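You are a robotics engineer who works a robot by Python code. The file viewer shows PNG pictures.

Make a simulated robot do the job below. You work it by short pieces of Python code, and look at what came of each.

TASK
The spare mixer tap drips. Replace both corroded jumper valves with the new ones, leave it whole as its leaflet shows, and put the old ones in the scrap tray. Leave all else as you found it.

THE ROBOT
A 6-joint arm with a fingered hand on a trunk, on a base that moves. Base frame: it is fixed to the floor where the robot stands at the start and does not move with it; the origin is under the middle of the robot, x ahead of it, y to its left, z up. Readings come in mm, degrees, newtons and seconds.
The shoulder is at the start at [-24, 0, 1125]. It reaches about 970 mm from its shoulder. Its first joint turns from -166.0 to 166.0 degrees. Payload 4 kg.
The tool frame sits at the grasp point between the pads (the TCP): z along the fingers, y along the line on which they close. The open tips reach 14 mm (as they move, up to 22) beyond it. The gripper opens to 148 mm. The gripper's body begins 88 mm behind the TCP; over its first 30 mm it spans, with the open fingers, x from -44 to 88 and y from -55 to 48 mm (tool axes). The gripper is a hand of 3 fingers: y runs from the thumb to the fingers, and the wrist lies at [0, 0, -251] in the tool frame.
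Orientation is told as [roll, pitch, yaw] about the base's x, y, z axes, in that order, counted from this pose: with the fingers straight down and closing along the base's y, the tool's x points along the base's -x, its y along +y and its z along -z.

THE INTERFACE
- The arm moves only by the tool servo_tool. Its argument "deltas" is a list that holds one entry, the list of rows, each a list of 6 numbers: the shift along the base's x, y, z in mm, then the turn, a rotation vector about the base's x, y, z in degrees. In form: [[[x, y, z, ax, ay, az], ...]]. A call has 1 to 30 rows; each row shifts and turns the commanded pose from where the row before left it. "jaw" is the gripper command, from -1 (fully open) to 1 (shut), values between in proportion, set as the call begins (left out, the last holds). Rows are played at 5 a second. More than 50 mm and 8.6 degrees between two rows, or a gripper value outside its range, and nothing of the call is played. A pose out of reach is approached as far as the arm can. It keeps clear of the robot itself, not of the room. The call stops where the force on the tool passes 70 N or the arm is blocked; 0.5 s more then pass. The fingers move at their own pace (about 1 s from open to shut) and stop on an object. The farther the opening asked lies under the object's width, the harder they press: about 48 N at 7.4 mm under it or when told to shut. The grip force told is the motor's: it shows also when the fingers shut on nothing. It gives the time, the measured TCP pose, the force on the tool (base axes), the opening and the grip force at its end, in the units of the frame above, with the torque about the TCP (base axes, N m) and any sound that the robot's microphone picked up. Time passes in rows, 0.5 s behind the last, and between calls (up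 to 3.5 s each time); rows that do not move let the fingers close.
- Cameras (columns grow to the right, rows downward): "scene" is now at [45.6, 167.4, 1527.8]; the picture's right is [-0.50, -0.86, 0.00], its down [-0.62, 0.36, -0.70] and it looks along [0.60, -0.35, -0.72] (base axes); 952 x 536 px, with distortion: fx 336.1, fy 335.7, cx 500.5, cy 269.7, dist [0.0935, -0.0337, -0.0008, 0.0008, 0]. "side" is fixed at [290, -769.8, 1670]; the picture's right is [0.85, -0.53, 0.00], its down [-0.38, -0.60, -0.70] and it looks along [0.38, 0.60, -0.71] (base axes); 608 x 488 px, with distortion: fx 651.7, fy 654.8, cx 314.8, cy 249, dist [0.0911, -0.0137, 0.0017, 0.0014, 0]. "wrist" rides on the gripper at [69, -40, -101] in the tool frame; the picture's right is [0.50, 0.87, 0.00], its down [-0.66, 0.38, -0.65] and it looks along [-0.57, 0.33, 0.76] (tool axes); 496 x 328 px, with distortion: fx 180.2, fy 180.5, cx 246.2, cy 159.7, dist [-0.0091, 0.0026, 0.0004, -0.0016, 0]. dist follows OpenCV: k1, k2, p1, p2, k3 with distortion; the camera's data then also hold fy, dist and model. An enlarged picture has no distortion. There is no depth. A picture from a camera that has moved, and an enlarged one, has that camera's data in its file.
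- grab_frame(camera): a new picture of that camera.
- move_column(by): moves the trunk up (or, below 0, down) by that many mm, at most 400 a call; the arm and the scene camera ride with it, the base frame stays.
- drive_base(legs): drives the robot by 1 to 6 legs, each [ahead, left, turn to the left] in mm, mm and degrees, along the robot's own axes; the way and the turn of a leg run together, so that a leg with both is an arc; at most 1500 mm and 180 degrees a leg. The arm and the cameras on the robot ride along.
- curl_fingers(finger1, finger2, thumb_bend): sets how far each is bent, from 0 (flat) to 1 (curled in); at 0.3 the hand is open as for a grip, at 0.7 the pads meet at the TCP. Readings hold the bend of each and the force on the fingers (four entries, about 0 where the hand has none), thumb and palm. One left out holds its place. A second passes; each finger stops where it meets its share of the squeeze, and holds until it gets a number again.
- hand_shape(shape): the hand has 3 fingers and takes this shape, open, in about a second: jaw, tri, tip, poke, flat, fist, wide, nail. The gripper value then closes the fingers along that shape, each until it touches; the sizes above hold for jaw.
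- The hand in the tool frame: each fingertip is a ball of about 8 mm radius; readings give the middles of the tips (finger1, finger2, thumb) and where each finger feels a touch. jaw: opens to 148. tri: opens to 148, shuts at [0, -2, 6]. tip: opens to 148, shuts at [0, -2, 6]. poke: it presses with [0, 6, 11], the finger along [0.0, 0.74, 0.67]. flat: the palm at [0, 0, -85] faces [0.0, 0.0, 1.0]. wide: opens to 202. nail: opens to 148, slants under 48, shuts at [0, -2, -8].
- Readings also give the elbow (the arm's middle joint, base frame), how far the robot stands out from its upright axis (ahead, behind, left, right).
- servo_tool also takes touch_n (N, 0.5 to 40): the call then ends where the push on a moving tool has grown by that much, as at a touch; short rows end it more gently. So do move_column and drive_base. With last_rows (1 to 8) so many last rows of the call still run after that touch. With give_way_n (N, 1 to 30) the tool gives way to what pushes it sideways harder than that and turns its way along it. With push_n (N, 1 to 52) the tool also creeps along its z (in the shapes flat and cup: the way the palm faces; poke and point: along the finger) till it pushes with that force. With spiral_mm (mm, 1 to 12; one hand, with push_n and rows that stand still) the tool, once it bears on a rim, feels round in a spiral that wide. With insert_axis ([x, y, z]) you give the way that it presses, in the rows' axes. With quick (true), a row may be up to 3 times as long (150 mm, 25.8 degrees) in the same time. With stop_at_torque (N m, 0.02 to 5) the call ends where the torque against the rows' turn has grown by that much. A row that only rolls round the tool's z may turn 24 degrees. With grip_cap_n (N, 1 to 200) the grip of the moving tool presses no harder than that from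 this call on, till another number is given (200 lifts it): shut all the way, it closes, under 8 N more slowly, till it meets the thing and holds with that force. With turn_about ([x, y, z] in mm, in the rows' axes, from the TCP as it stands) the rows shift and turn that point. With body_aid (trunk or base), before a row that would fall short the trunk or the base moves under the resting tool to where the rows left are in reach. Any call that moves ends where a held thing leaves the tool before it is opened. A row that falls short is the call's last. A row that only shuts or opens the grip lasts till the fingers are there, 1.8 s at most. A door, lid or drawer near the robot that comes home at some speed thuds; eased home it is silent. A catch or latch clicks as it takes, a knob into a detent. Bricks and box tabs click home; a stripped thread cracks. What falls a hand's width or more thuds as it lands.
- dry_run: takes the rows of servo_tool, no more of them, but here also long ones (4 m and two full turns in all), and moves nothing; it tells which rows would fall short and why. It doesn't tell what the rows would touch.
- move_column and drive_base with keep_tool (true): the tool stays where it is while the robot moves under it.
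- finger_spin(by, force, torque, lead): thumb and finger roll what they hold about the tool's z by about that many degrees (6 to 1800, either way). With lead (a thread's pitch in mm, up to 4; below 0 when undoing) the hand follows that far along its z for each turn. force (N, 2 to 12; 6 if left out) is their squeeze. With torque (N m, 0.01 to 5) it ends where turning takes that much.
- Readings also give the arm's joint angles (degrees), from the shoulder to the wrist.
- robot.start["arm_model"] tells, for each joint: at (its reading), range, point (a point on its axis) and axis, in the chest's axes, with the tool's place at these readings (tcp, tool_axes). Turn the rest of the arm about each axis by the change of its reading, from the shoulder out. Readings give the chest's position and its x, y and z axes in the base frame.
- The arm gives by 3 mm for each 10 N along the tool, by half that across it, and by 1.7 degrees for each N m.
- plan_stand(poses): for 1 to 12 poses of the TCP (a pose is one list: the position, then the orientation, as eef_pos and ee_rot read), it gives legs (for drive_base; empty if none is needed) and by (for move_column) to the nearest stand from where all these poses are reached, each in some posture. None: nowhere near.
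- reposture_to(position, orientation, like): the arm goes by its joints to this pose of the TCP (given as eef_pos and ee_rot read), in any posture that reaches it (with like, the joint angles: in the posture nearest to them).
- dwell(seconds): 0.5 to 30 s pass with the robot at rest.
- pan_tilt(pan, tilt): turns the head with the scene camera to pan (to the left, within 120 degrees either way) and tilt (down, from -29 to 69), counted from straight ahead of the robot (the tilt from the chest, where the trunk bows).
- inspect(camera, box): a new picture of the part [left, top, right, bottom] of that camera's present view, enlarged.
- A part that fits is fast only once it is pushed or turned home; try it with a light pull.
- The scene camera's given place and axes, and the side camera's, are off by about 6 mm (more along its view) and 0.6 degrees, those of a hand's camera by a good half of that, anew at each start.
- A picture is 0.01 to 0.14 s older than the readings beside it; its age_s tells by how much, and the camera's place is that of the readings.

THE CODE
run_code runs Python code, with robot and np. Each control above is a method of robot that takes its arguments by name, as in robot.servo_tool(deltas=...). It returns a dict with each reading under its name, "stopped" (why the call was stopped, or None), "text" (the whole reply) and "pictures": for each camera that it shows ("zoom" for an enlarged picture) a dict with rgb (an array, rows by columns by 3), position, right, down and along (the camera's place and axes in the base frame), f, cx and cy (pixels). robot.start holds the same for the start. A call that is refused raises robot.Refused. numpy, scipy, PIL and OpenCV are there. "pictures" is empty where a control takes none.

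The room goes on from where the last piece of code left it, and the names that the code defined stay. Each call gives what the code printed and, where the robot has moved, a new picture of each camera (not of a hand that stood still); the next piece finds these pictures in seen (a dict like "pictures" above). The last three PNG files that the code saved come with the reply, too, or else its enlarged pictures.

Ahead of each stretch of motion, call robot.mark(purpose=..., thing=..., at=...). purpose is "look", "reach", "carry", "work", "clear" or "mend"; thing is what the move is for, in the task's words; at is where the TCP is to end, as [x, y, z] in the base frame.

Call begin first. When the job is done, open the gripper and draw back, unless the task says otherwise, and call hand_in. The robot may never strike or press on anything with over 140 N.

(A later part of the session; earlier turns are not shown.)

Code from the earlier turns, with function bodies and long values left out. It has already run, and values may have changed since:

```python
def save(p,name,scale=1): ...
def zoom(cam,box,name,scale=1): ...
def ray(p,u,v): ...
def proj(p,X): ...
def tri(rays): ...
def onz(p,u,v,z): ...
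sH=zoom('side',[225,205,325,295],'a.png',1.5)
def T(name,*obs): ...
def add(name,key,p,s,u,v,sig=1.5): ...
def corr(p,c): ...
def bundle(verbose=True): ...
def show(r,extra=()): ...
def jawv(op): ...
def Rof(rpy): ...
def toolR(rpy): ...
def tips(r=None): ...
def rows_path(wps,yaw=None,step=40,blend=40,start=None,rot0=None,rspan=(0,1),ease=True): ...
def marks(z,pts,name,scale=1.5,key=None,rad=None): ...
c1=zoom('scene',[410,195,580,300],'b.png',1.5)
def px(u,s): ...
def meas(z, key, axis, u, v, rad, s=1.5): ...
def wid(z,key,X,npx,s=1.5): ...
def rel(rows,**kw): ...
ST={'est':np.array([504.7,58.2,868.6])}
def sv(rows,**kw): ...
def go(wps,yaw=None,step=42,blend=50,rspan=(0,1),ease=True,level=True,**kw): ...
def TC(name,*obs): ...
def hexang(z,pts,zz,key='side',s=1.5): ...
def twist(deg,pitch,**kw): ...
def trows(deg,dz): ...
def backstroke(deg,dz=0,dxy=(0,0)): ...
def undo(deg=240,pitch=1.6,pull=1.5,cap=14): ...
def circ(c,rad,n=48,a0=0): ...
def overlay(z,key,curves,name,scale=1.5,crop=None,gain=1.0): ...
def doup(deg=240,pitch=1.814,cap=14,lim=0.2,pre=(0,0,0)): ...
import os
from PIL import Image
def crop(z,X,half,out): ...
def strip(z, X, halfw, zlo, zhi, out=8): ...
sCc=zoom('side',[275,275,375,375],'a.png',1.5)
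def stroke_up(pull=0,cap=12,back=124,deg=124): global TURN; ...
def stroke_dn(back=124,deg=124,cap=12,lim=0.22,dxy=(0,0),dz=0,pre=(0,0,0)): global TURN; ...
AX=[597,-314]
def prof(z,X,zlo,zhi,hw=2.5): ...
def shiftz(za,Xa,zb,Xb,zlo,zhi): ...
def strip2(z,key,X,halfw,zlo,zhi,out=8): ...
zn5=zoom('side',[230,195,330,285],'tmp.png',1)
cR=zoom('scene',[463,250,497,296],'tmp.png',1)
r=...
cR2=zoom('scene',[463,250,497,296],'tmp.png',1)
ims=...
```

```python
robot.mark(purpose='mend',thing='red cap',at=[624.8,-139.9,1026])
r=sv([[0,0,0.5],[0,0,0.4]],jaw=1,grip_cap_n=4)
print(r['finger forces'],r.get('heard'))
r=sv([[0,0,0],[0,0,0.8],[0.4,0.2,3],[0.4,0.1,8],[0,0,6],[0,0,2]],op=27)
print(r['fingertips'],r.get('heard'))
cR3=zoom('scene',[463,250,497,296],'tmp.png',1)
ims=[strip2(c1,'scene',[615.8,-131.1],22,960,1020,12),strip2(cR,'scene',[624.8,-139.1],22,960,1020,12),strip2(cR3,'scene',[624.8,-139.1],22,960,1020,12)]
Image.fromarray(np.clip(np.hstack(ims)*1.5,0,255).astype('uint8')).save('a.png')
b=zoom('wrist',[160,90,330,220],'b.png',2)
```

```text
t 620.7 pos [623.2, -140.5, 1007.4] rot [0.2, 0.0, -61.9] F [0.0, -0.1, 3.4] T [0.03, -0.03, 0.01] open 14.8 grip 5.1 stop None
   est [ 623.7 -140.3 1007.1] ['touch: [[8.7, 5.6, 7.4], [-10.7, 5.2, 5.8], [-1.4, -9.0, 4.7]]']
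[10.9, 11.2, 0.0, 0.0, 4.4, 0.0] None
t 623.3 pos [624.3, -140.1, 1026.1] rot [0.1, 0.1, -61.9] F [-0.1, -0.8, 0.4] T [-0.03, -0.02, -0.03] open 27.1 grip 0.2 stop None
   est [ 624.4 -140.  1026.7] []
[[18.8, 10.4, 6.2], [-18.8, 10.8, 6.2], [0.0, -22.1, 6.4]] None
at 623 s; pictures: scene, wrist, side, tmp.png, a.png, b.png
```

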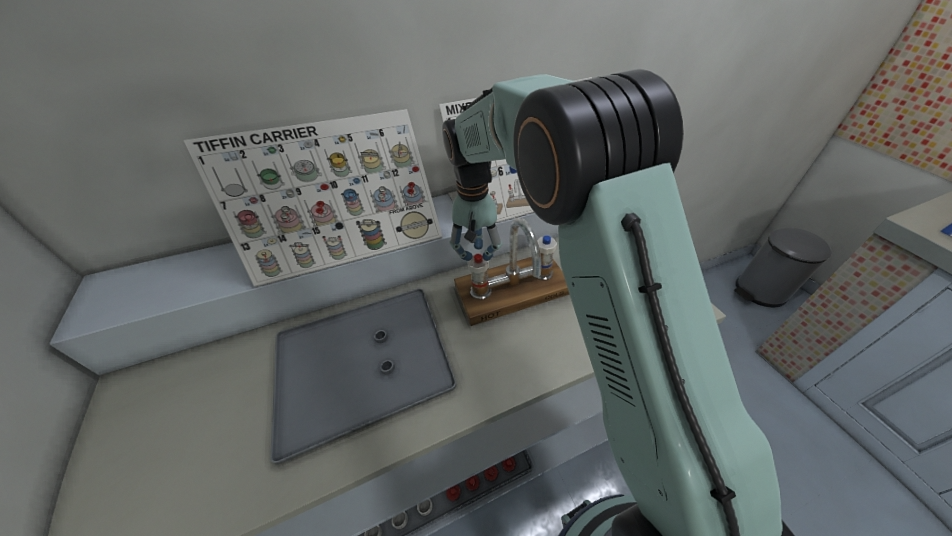

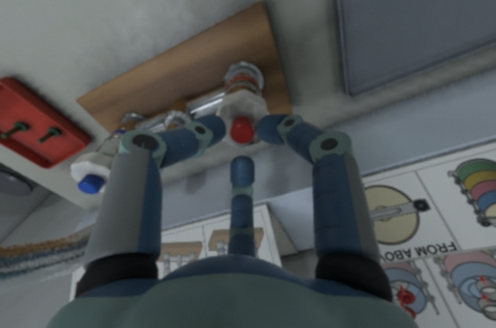

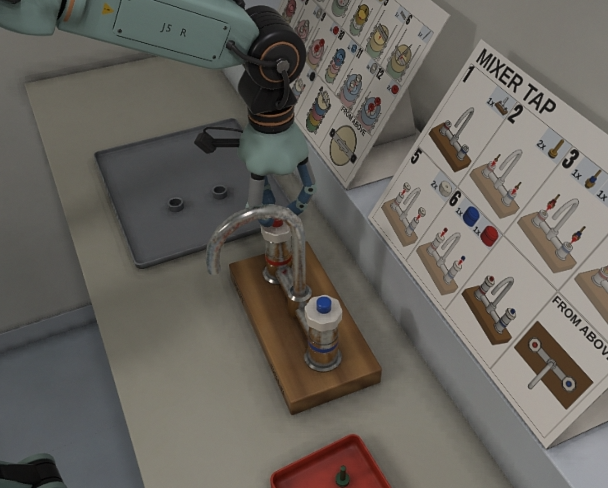

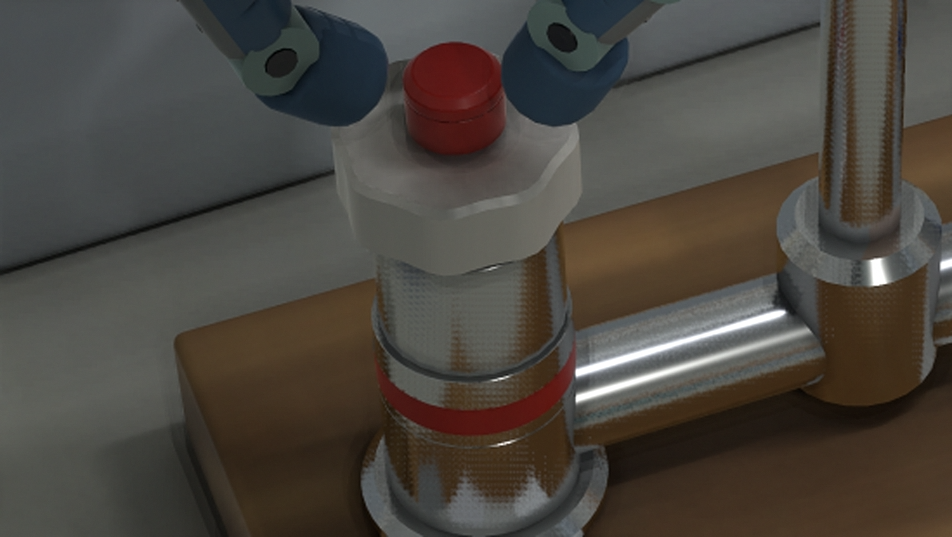

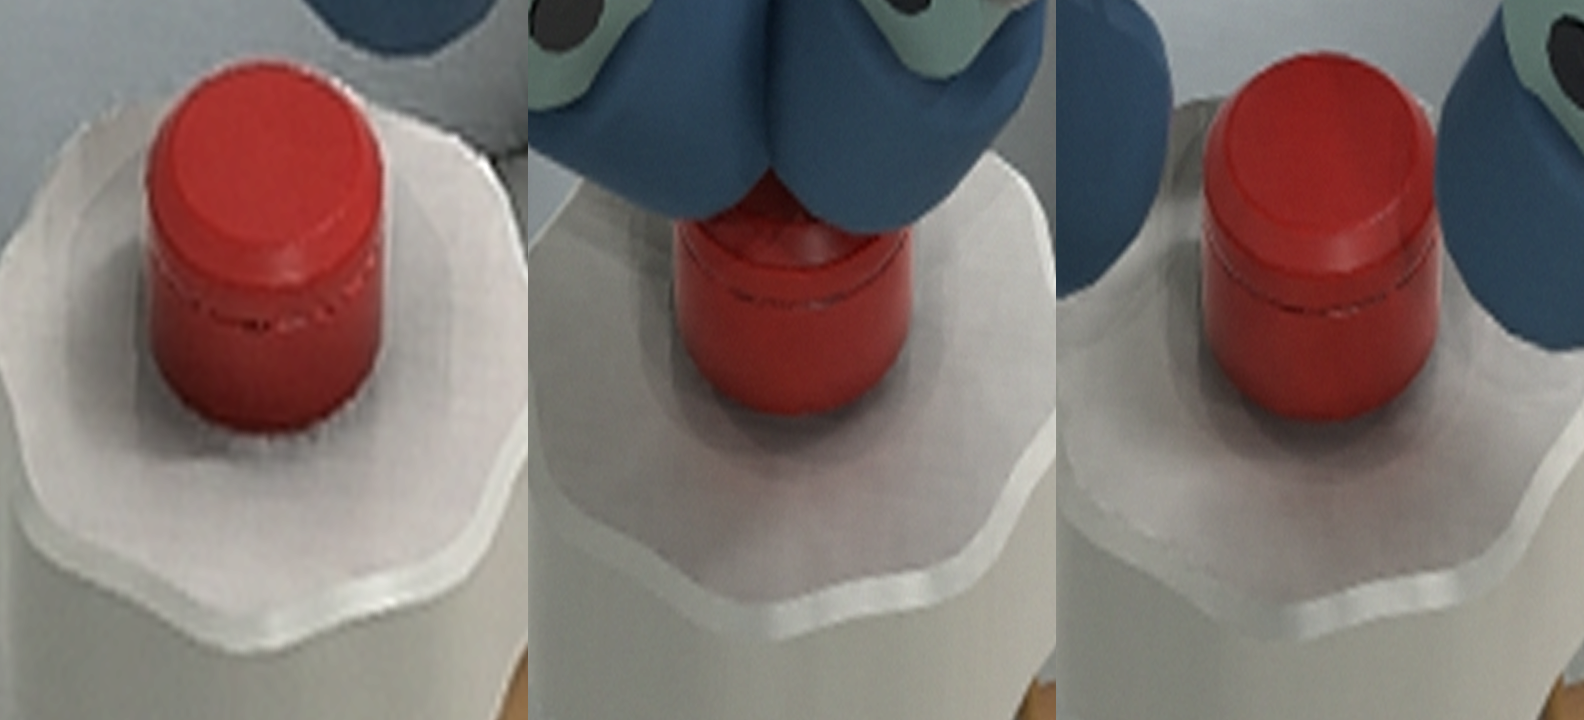

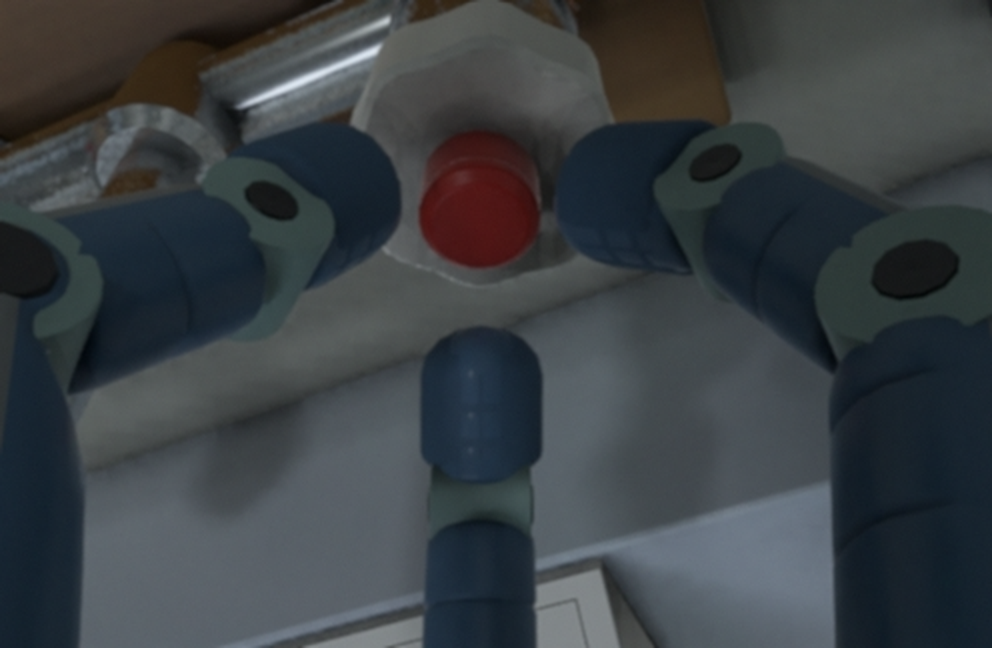

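```python
robot.mark(purpose='work',thing='red cap',at=[624.6,-140,1020])
r=sv([[0,0,0]]*2+[[0,0,-2]]*3+[[0,0,-1.5]]*9+[[0,0,0]]*2,jaw=1,grip_cap_n=15,touch_n=30)
print(r['fingertips'],r['finger forces'], r.get('heard'))
zn7=zoom('side',[230,195,330,285],'tmp.png',1)
ims=[strip(sH,[615.6,-131.8],26,895,1005),strip(zn5,[624.6,-139.8],26,895,1005),strip(zn7,[624.6,-139.8],26,895,1005)]
Image.fromarray(np.clip(np.hstack(ims)*1.6,0,255).astype('uint8')).save('c.png')
cR4=zoom('scene',[463,250,497,296],'tmp.png',1)
ims=[strip2(c1,'scene',[615.8,-131.1],22,960,1020,12),strip2(cR3,'scene',[624.8,-139.1],22,960,1020,12),strip2(cR4,'scene',[624.8,-139.1],22,960,1020,12)]
Image.fromarray(np.clip(np.hstack(ims)*1.5,0,255).astype('uint8')).save('a.png')
b=zoom('wrist',[160,90,330,220],'b.png',2)
```

```text
t 627.4 pos [625.5, -139.6, 1023.7] rot [0.3, 0.3, -61.8] F [1.3, 0.6, 3.5] T [0.02, -0.01, -0.01] open 0.0 grip 15.0 stop stopped in row 14: the force on the tool changed by as much as was asked; the commanded pose now lies on the row's line, as far along as the tool got
   est [ 624.8 -139.9 1023.7] ['heard: snap']
[[4.4, 3.5, 6.2], [-5.8, 4.2, 5.9], [-0.1, -5.0, 5.5]] [0.1, 0.0, 0.0, 0.0, 0.0, 0.0] snap
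at 627 s; pictures: scene, wrist, side, tmp.png, a.png, b.png
```

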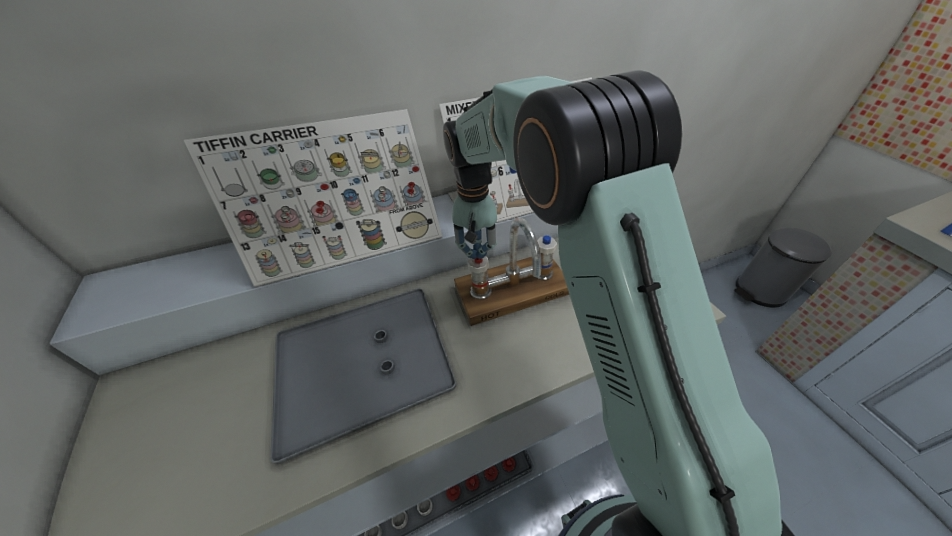

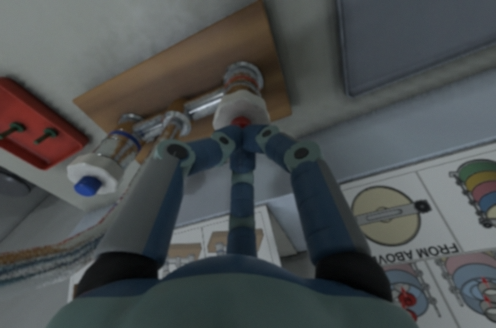

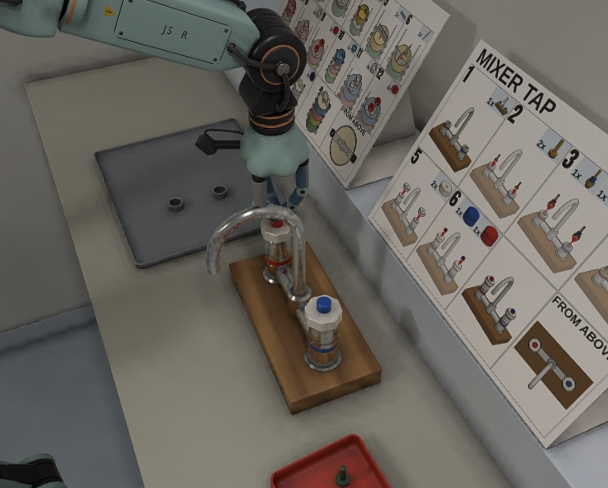

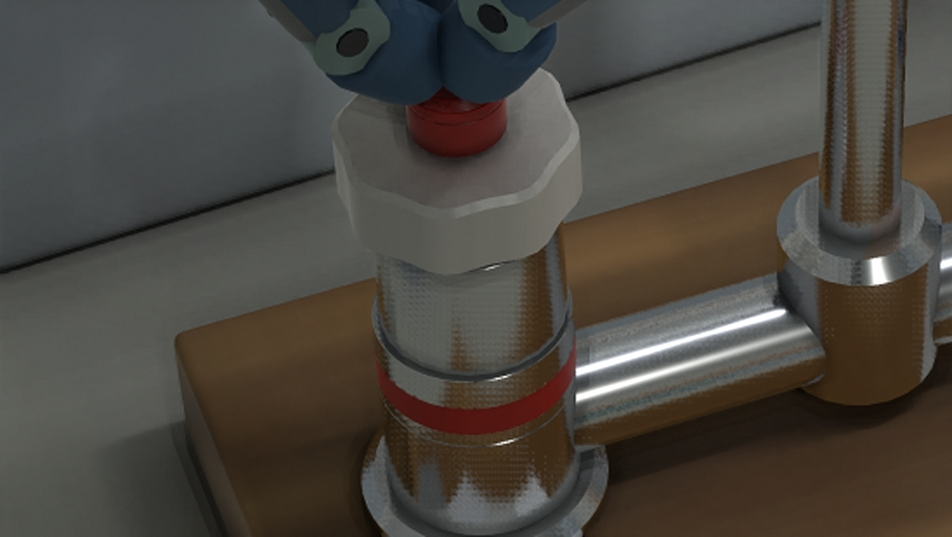

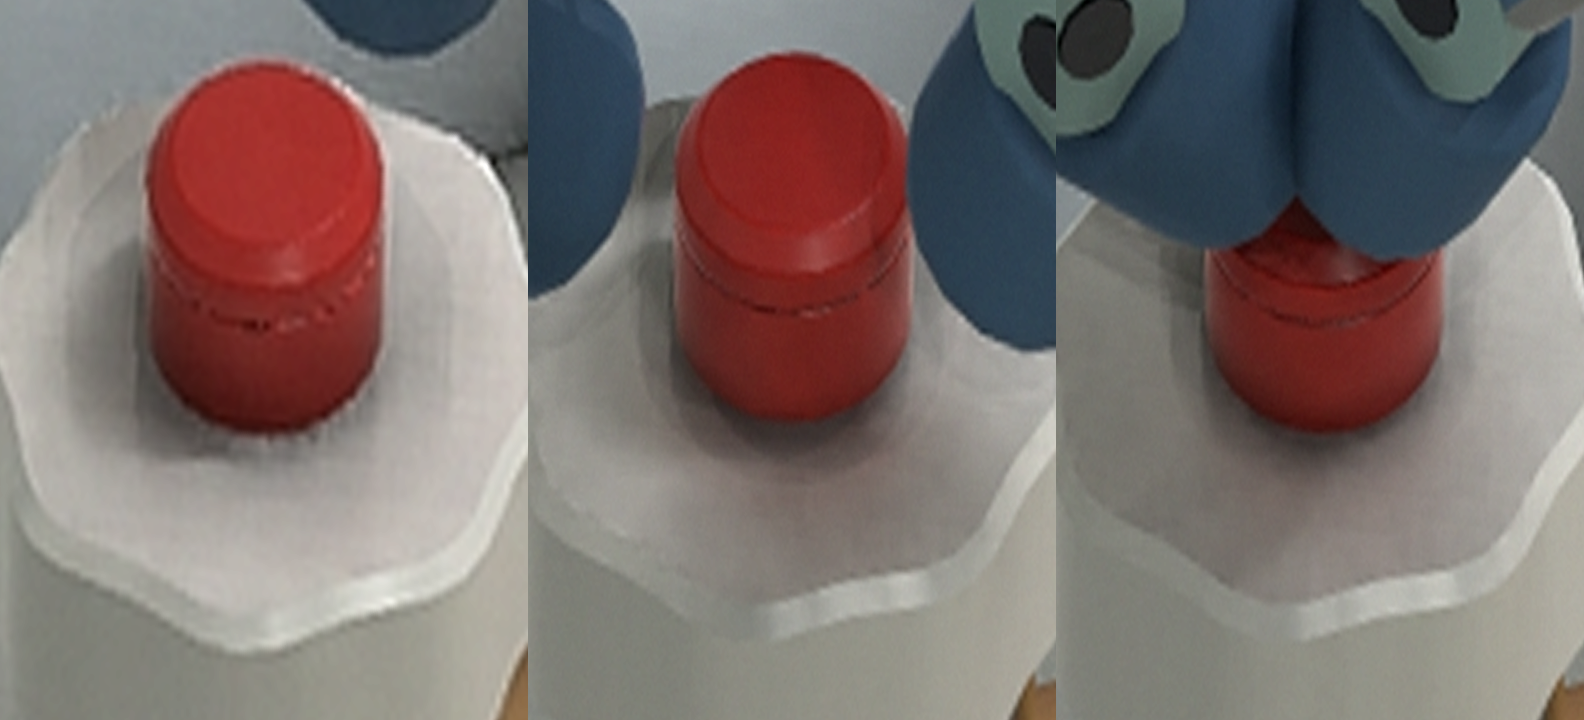

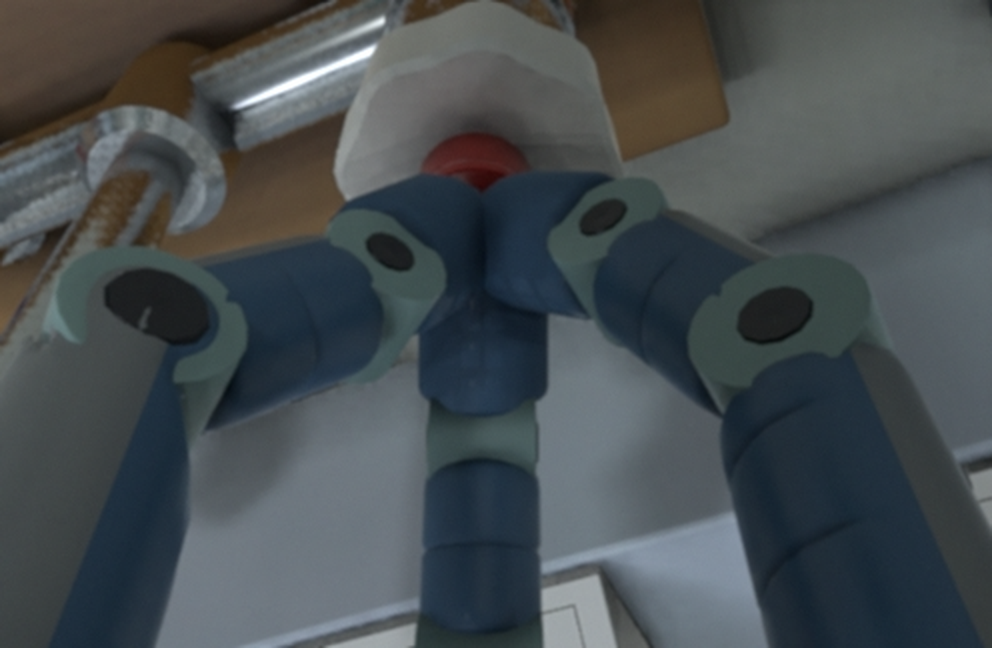

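```python
robot.mark(purpose='work',thing='red cap',at=[624.8,-140.4,1010])
r=sv([[0,0,2],[0,-0.7,0],[0,0,-3],[0,0,-6],[0,0,-4.8],[0,0,-1.8]],op=28)
r=sv([[0,0,0]]*5,jaw=1,grip_cap_n=7)
print(r['fingertips'],r['finger forces'],r.get('heard'))
r=sv([[0,0,0.5]]*3+[[0,0,0]]*3,touch_n=3.5)
print(r['fingertips'],r['finger forces'],r.get('heard'))
cR5=zoom('scene',[463,250,497,296],'tmp.png',1)
ims=[strip2(c1,'scene',[615.8,-131.1],22,960,1020,12),strip2(cR4,'scene',[624.8,-139.1],22,960,1020,12),strip2(cR5,'scene',[624.8,-139.1],22,960,1020,12)]
Image.fromarray(np.clip(np.hstack(ims)*1.5,0,255).astype('uint8')).save('a.png')
```

```text
t 628.9 pos [623.4, -139.4, 1008.5] rot [-0.1, -0.2, -61.9] F [-0.9, 1.0, 1.4] T [0.02, -0.02, -0.01] open 27.2 grip 0.0 stop None
   est [ 624.3 -140.2 1009.6] ['touch: [[17.3, 9.7, 14.8], -, -]']
t 630.7 pos [624.0, -140.0, 1007.7] rot [-0.1, -0.2, -61.9] F [-0.6, 1.0, 0.3] T [0.03, -0.01, 0.04] open 16.1 grip 7.3 stop None
   est [ 624.2 -140.2 1009. ] ['mean force: [0.28, 0.67, 0.48]', 'touch: [[8.4, 5.3, 5.1], [-9.5, 5.1, 5.2], [-0.4, -10.2, 5.0]]']
[[13.4, 7.5, 5.7], [-13.5, 7.9, 6.3], [0.5, -15.3, 5.1]] [7.2, 6.1, 0.1, 0.0, 5.3, 0.0] None
t 632.7 pos [624.5, -138.6, 1010.1] rot [-0.1, -0.2, -61.9] F [0.4, 2.8, -2.1] T [0.05, -0.04, 0.01] open 15.7 grip 6.5 stop None
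   est [ 624.3 -139.7 1010.4] ['mean force: [0.51, 1.05, -0.42]', 'touch: [[9.4, 4.5, 6.4], [-9.3, 5.3, 5.7], [-0.8, -8.5, 5.2]]']
[[13.4, 7.5, 5.7], [-13.5, 7.9, 6.3], [0.2, -14.7, 5.9]] [6.7, 5.6, 0.0, 0.0, 4.6, 0.0] None
at 633 s; pictures: scene, wrist, side, tmp.png, a.png
```

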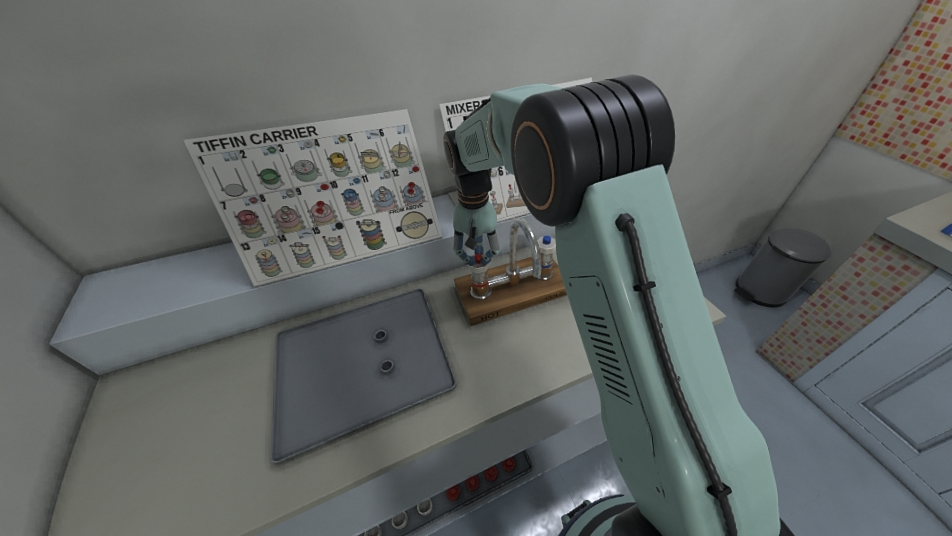

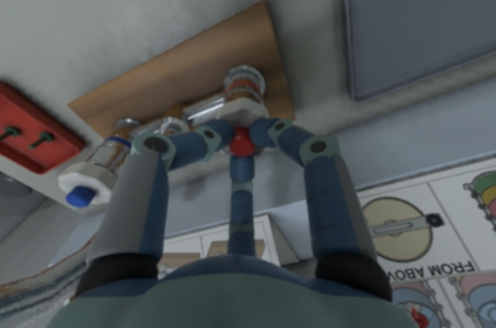

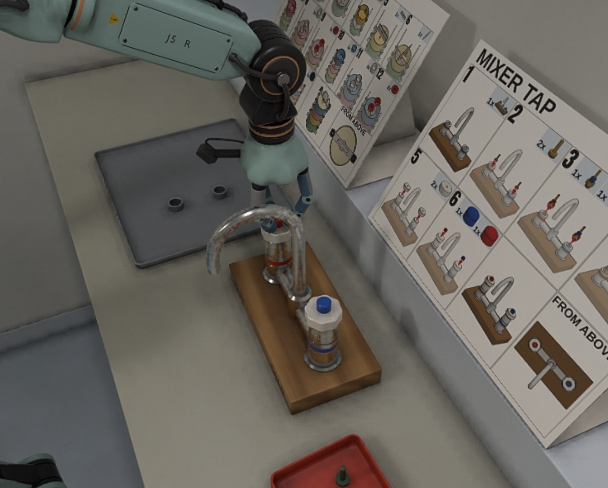

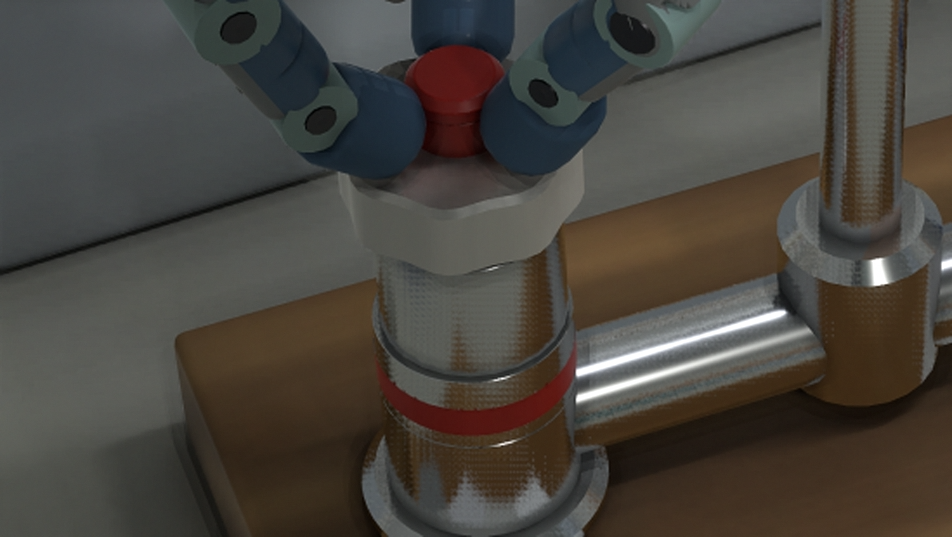

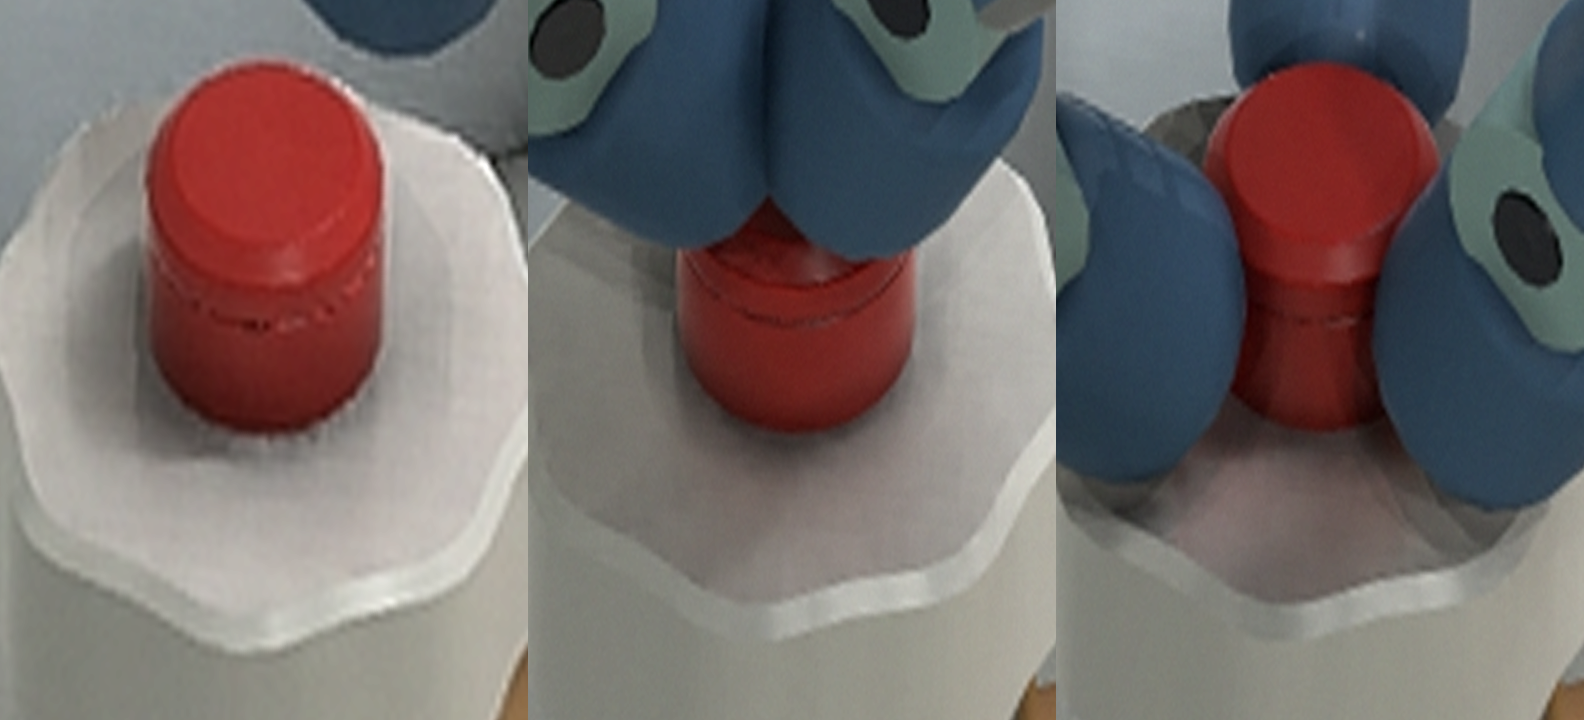

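```python
r=sv([[0,0,0.5]]*2+[[0,0,0]]*4,touch_n=3)
print(r['fingertips'],r['finger forces'],r.get('heard'))
cR6=zoom('scene',[463,250,497,296],'tmp.png',1)
ims=[strip2(c1,'scene',[615.8,-131.1],22,960,1020,12),strip2(cR5,'scene',[624.8,-139.1],22,960,1020,12),strip2(cR6,'scene',[624.8,-139.1],22,960,1020,12)]
Image.fromarray(np.clip(np.hstack(ims)*1.5,0,255).astype('uint8')).save('a.png')
```

```text
t 634.0 pos [624.5, -138.6, 1010.1] rot [-0.1, -0.2, -61.9] F [1.0, 2.3, -1.7] T [-0.01, 0.0, 0.01] open 15.7 grip 6.8 stop None
   est [ 624.4 -139.4 1011. ] ['mean force: [0.46, 2.32, -2.17]', 'touch: [[9.2, 5.0, 6.2], [-9.9, 4.8, 6.5], [0.0, -8.9, 5.9]]']
[[13.4, 7.5, 5.7], [-13.5, 7.9, 6.3], [0.2, -14.7, 5.9]] [6.7, 5.6, 0.1, 0.1, 4.7, 0.1] None
at 634 s; pictures: scene, wrist, side, tmp.png, a.png
```

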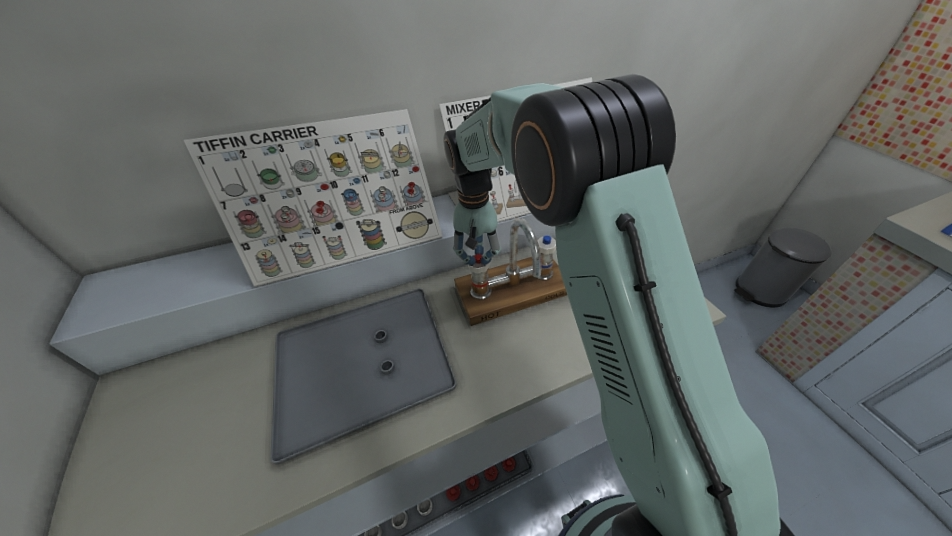

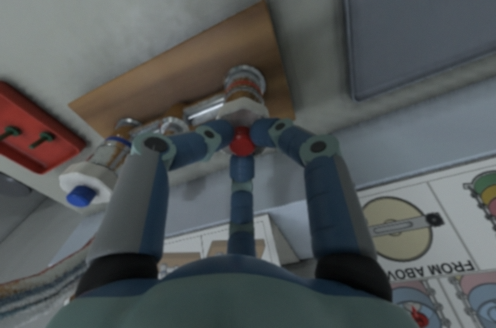

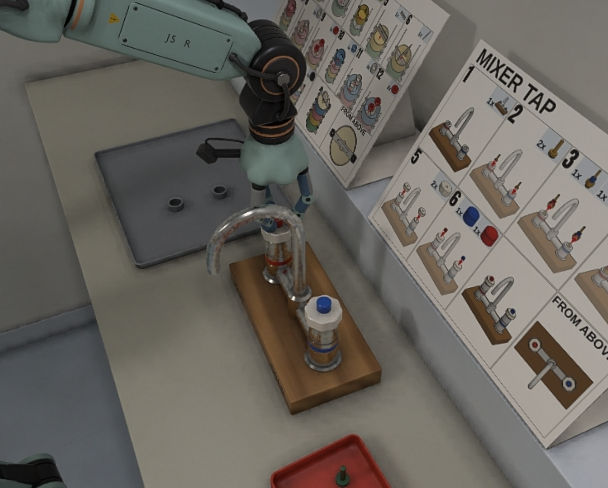

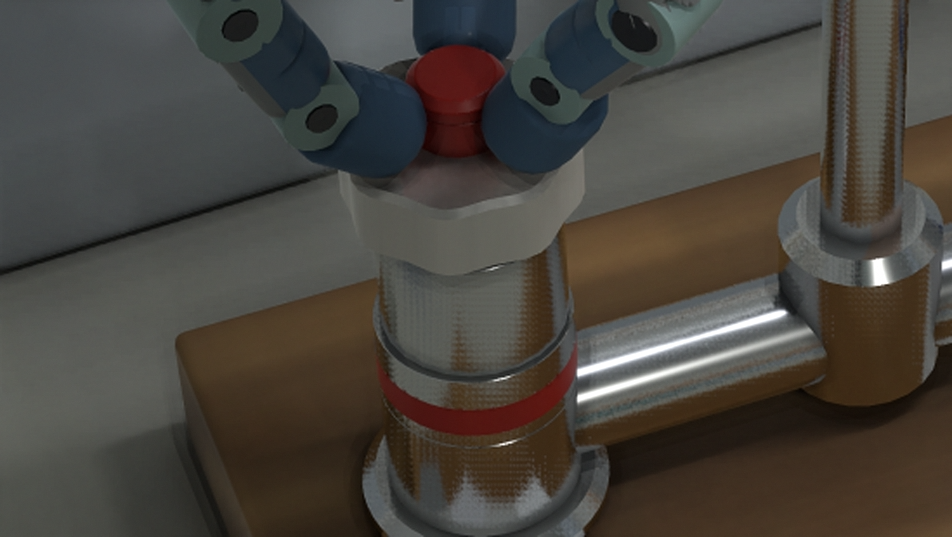

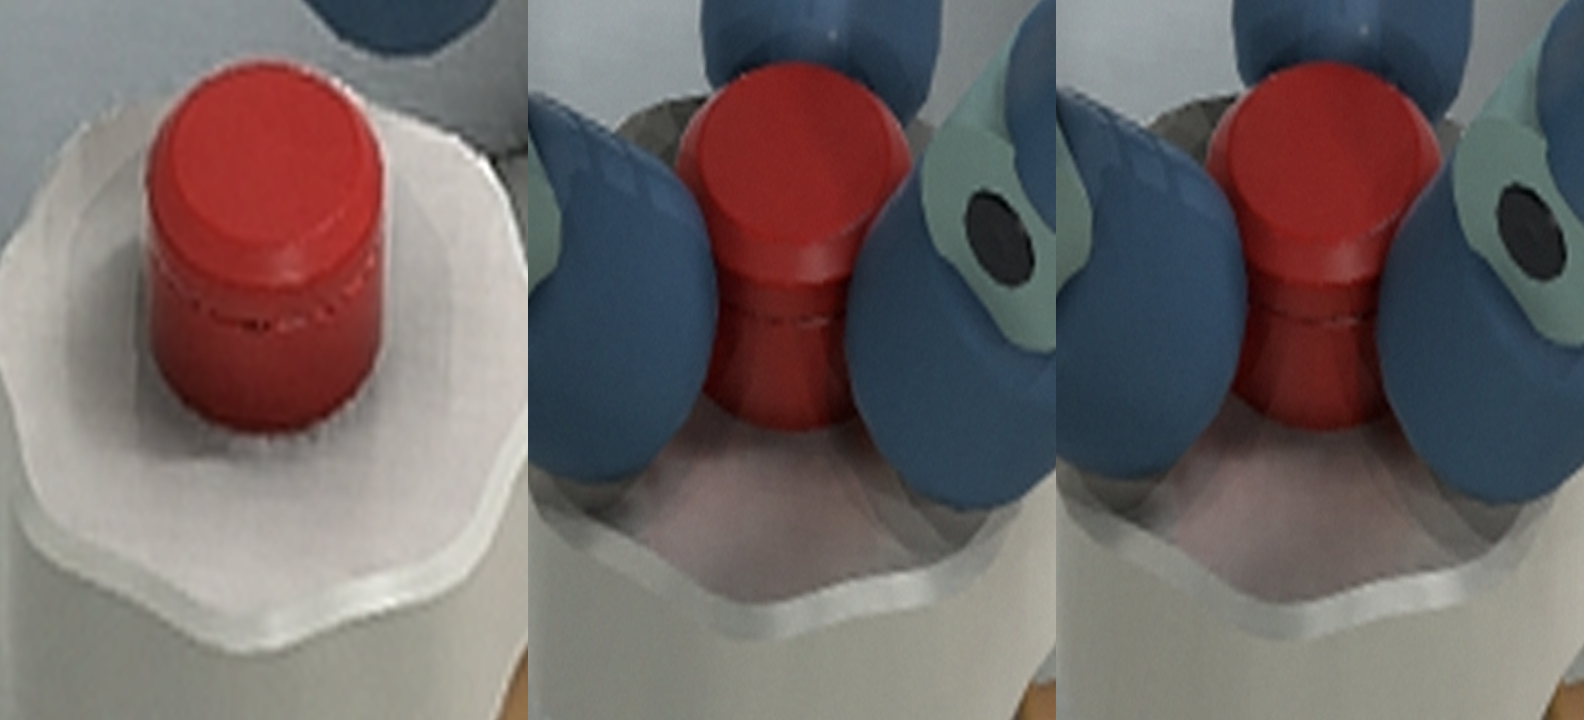

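```python
robot.mark(purpose='clear',thing='red cap',at=[520,50,1140])
r=sv([[0,0,-0.8],[0,0,1],[0,0,8],[0,0,16]],op=34)
print(r.get('heard'))
r=go([[620,-115,1090],[520,50,1140]],blend=50,step=42,jaw=-1)
print(r.get('heard'))
sF=zoom('side',[215,195,395,415],'a.png',1.7)
cF=zoom('scene',[440,205,670,335],'b.png',1.5)
zn8=zoom('side',[230,195,330,285],'tmp.png',1)
sF2=zoom('side',[275,275,375,375],'tmp.png',1)
ims=[strip(sH,[615.6,-131.8],26,900,1020,6),strip(zn8,[624.6,-139.8],26,900,1020,6),strip(sCc,AX,26,900,1020,6),strip(sF2,AX,26,900,1020,6)]
Image.fromarray(np.clip(np.hstack(ims)*1.5,0,255).astype('uint8')).save('c.png')
os.remove('tmp.png')
```

```text
t 636.3 pos [623.8, -140.6, 1035.2] rot [-0.1, -0.2, -61.9] F [-0.1, -0.1, 1.1] T [0.03, 0.01, 0.01] open 34.6 grip 0.0 stop None
   est [ 624.2 -139.7 1035.2] []
None
t 638.4 pos [519.5, 49.5, 1139.0] rot [-0.1, -0.3, -61.9] F [0.1, 0.3, 0.1] T [0.0, 0.0, -0.03] open 147.2 grip 0.0 stop None
   est [ 519.9   49.9 1139.7] []
None
at 638 s; pictures: scene, wrist, side, a.png, b.png, c.png
```

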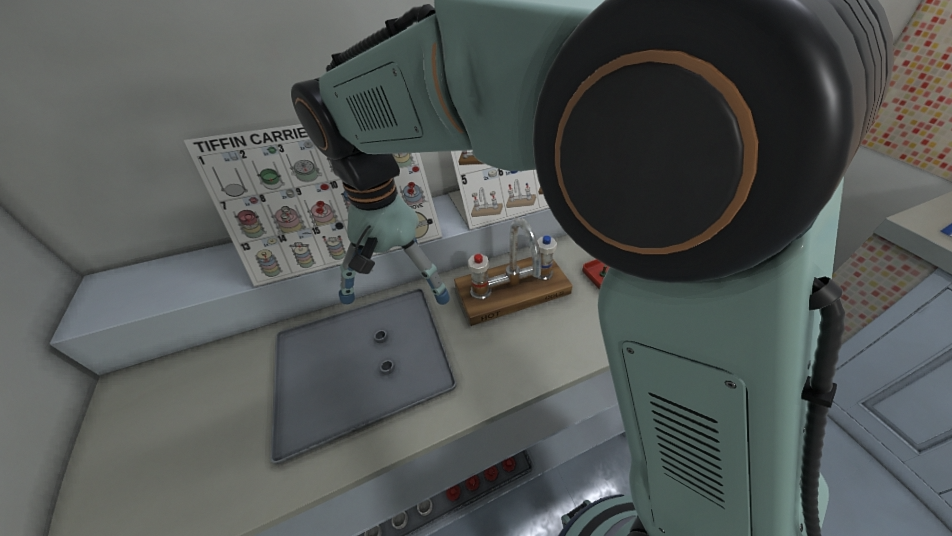

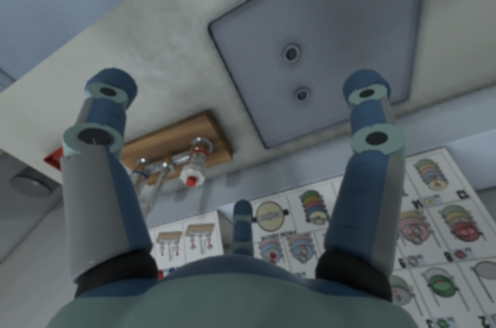

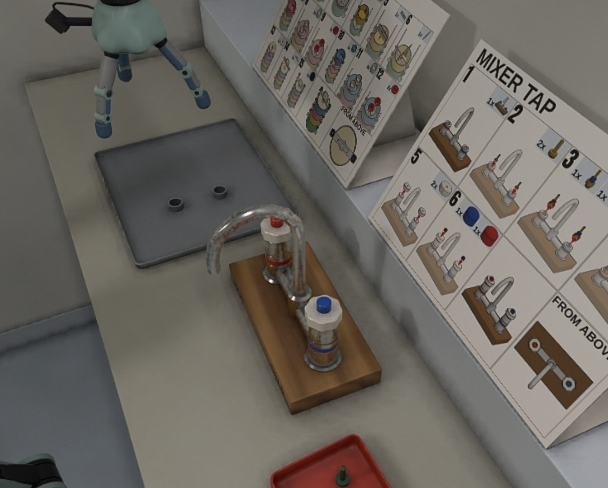

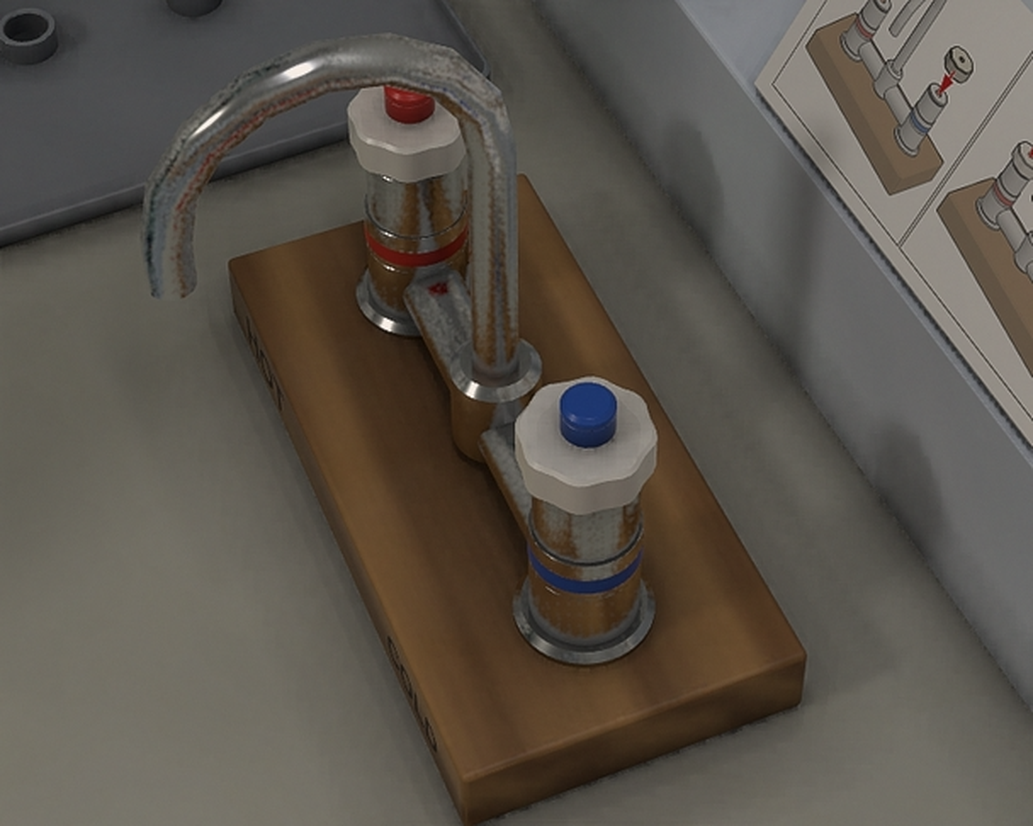

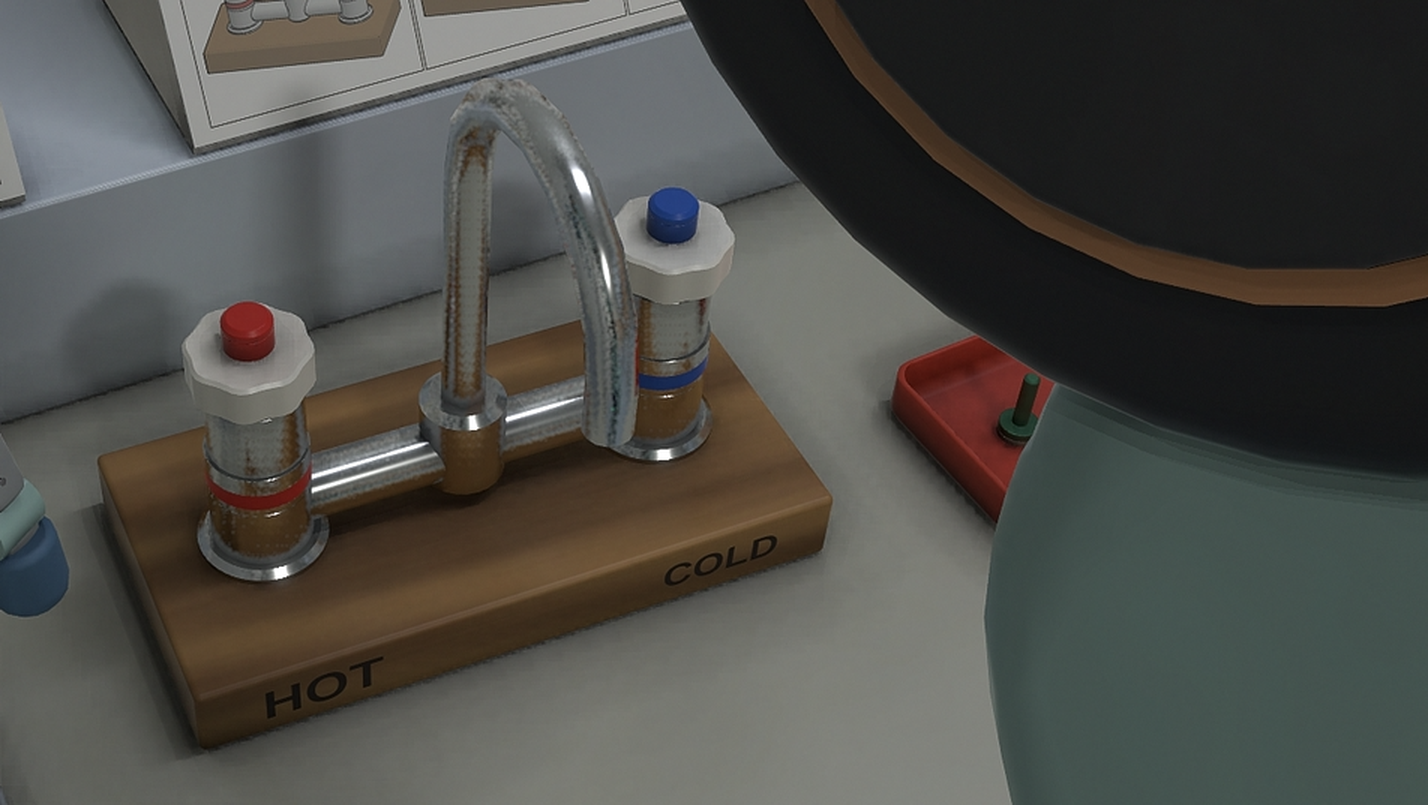

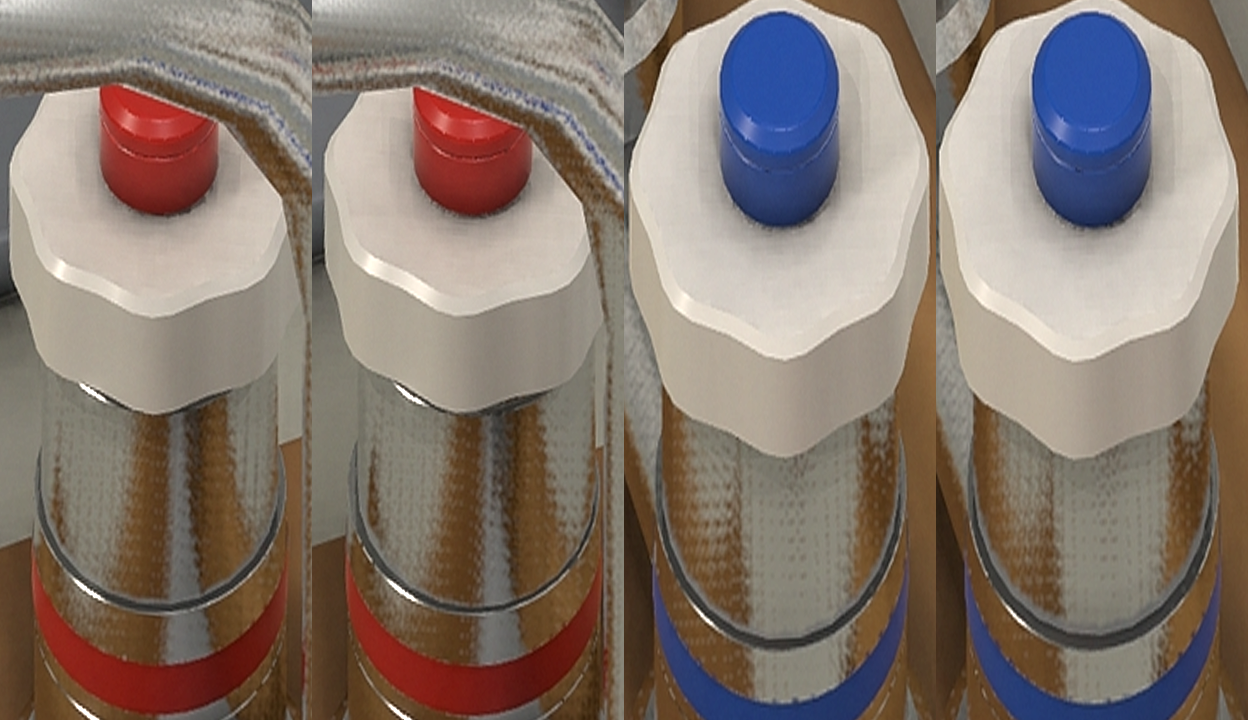

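Request:
hand_in()

```text
Handed in.
```

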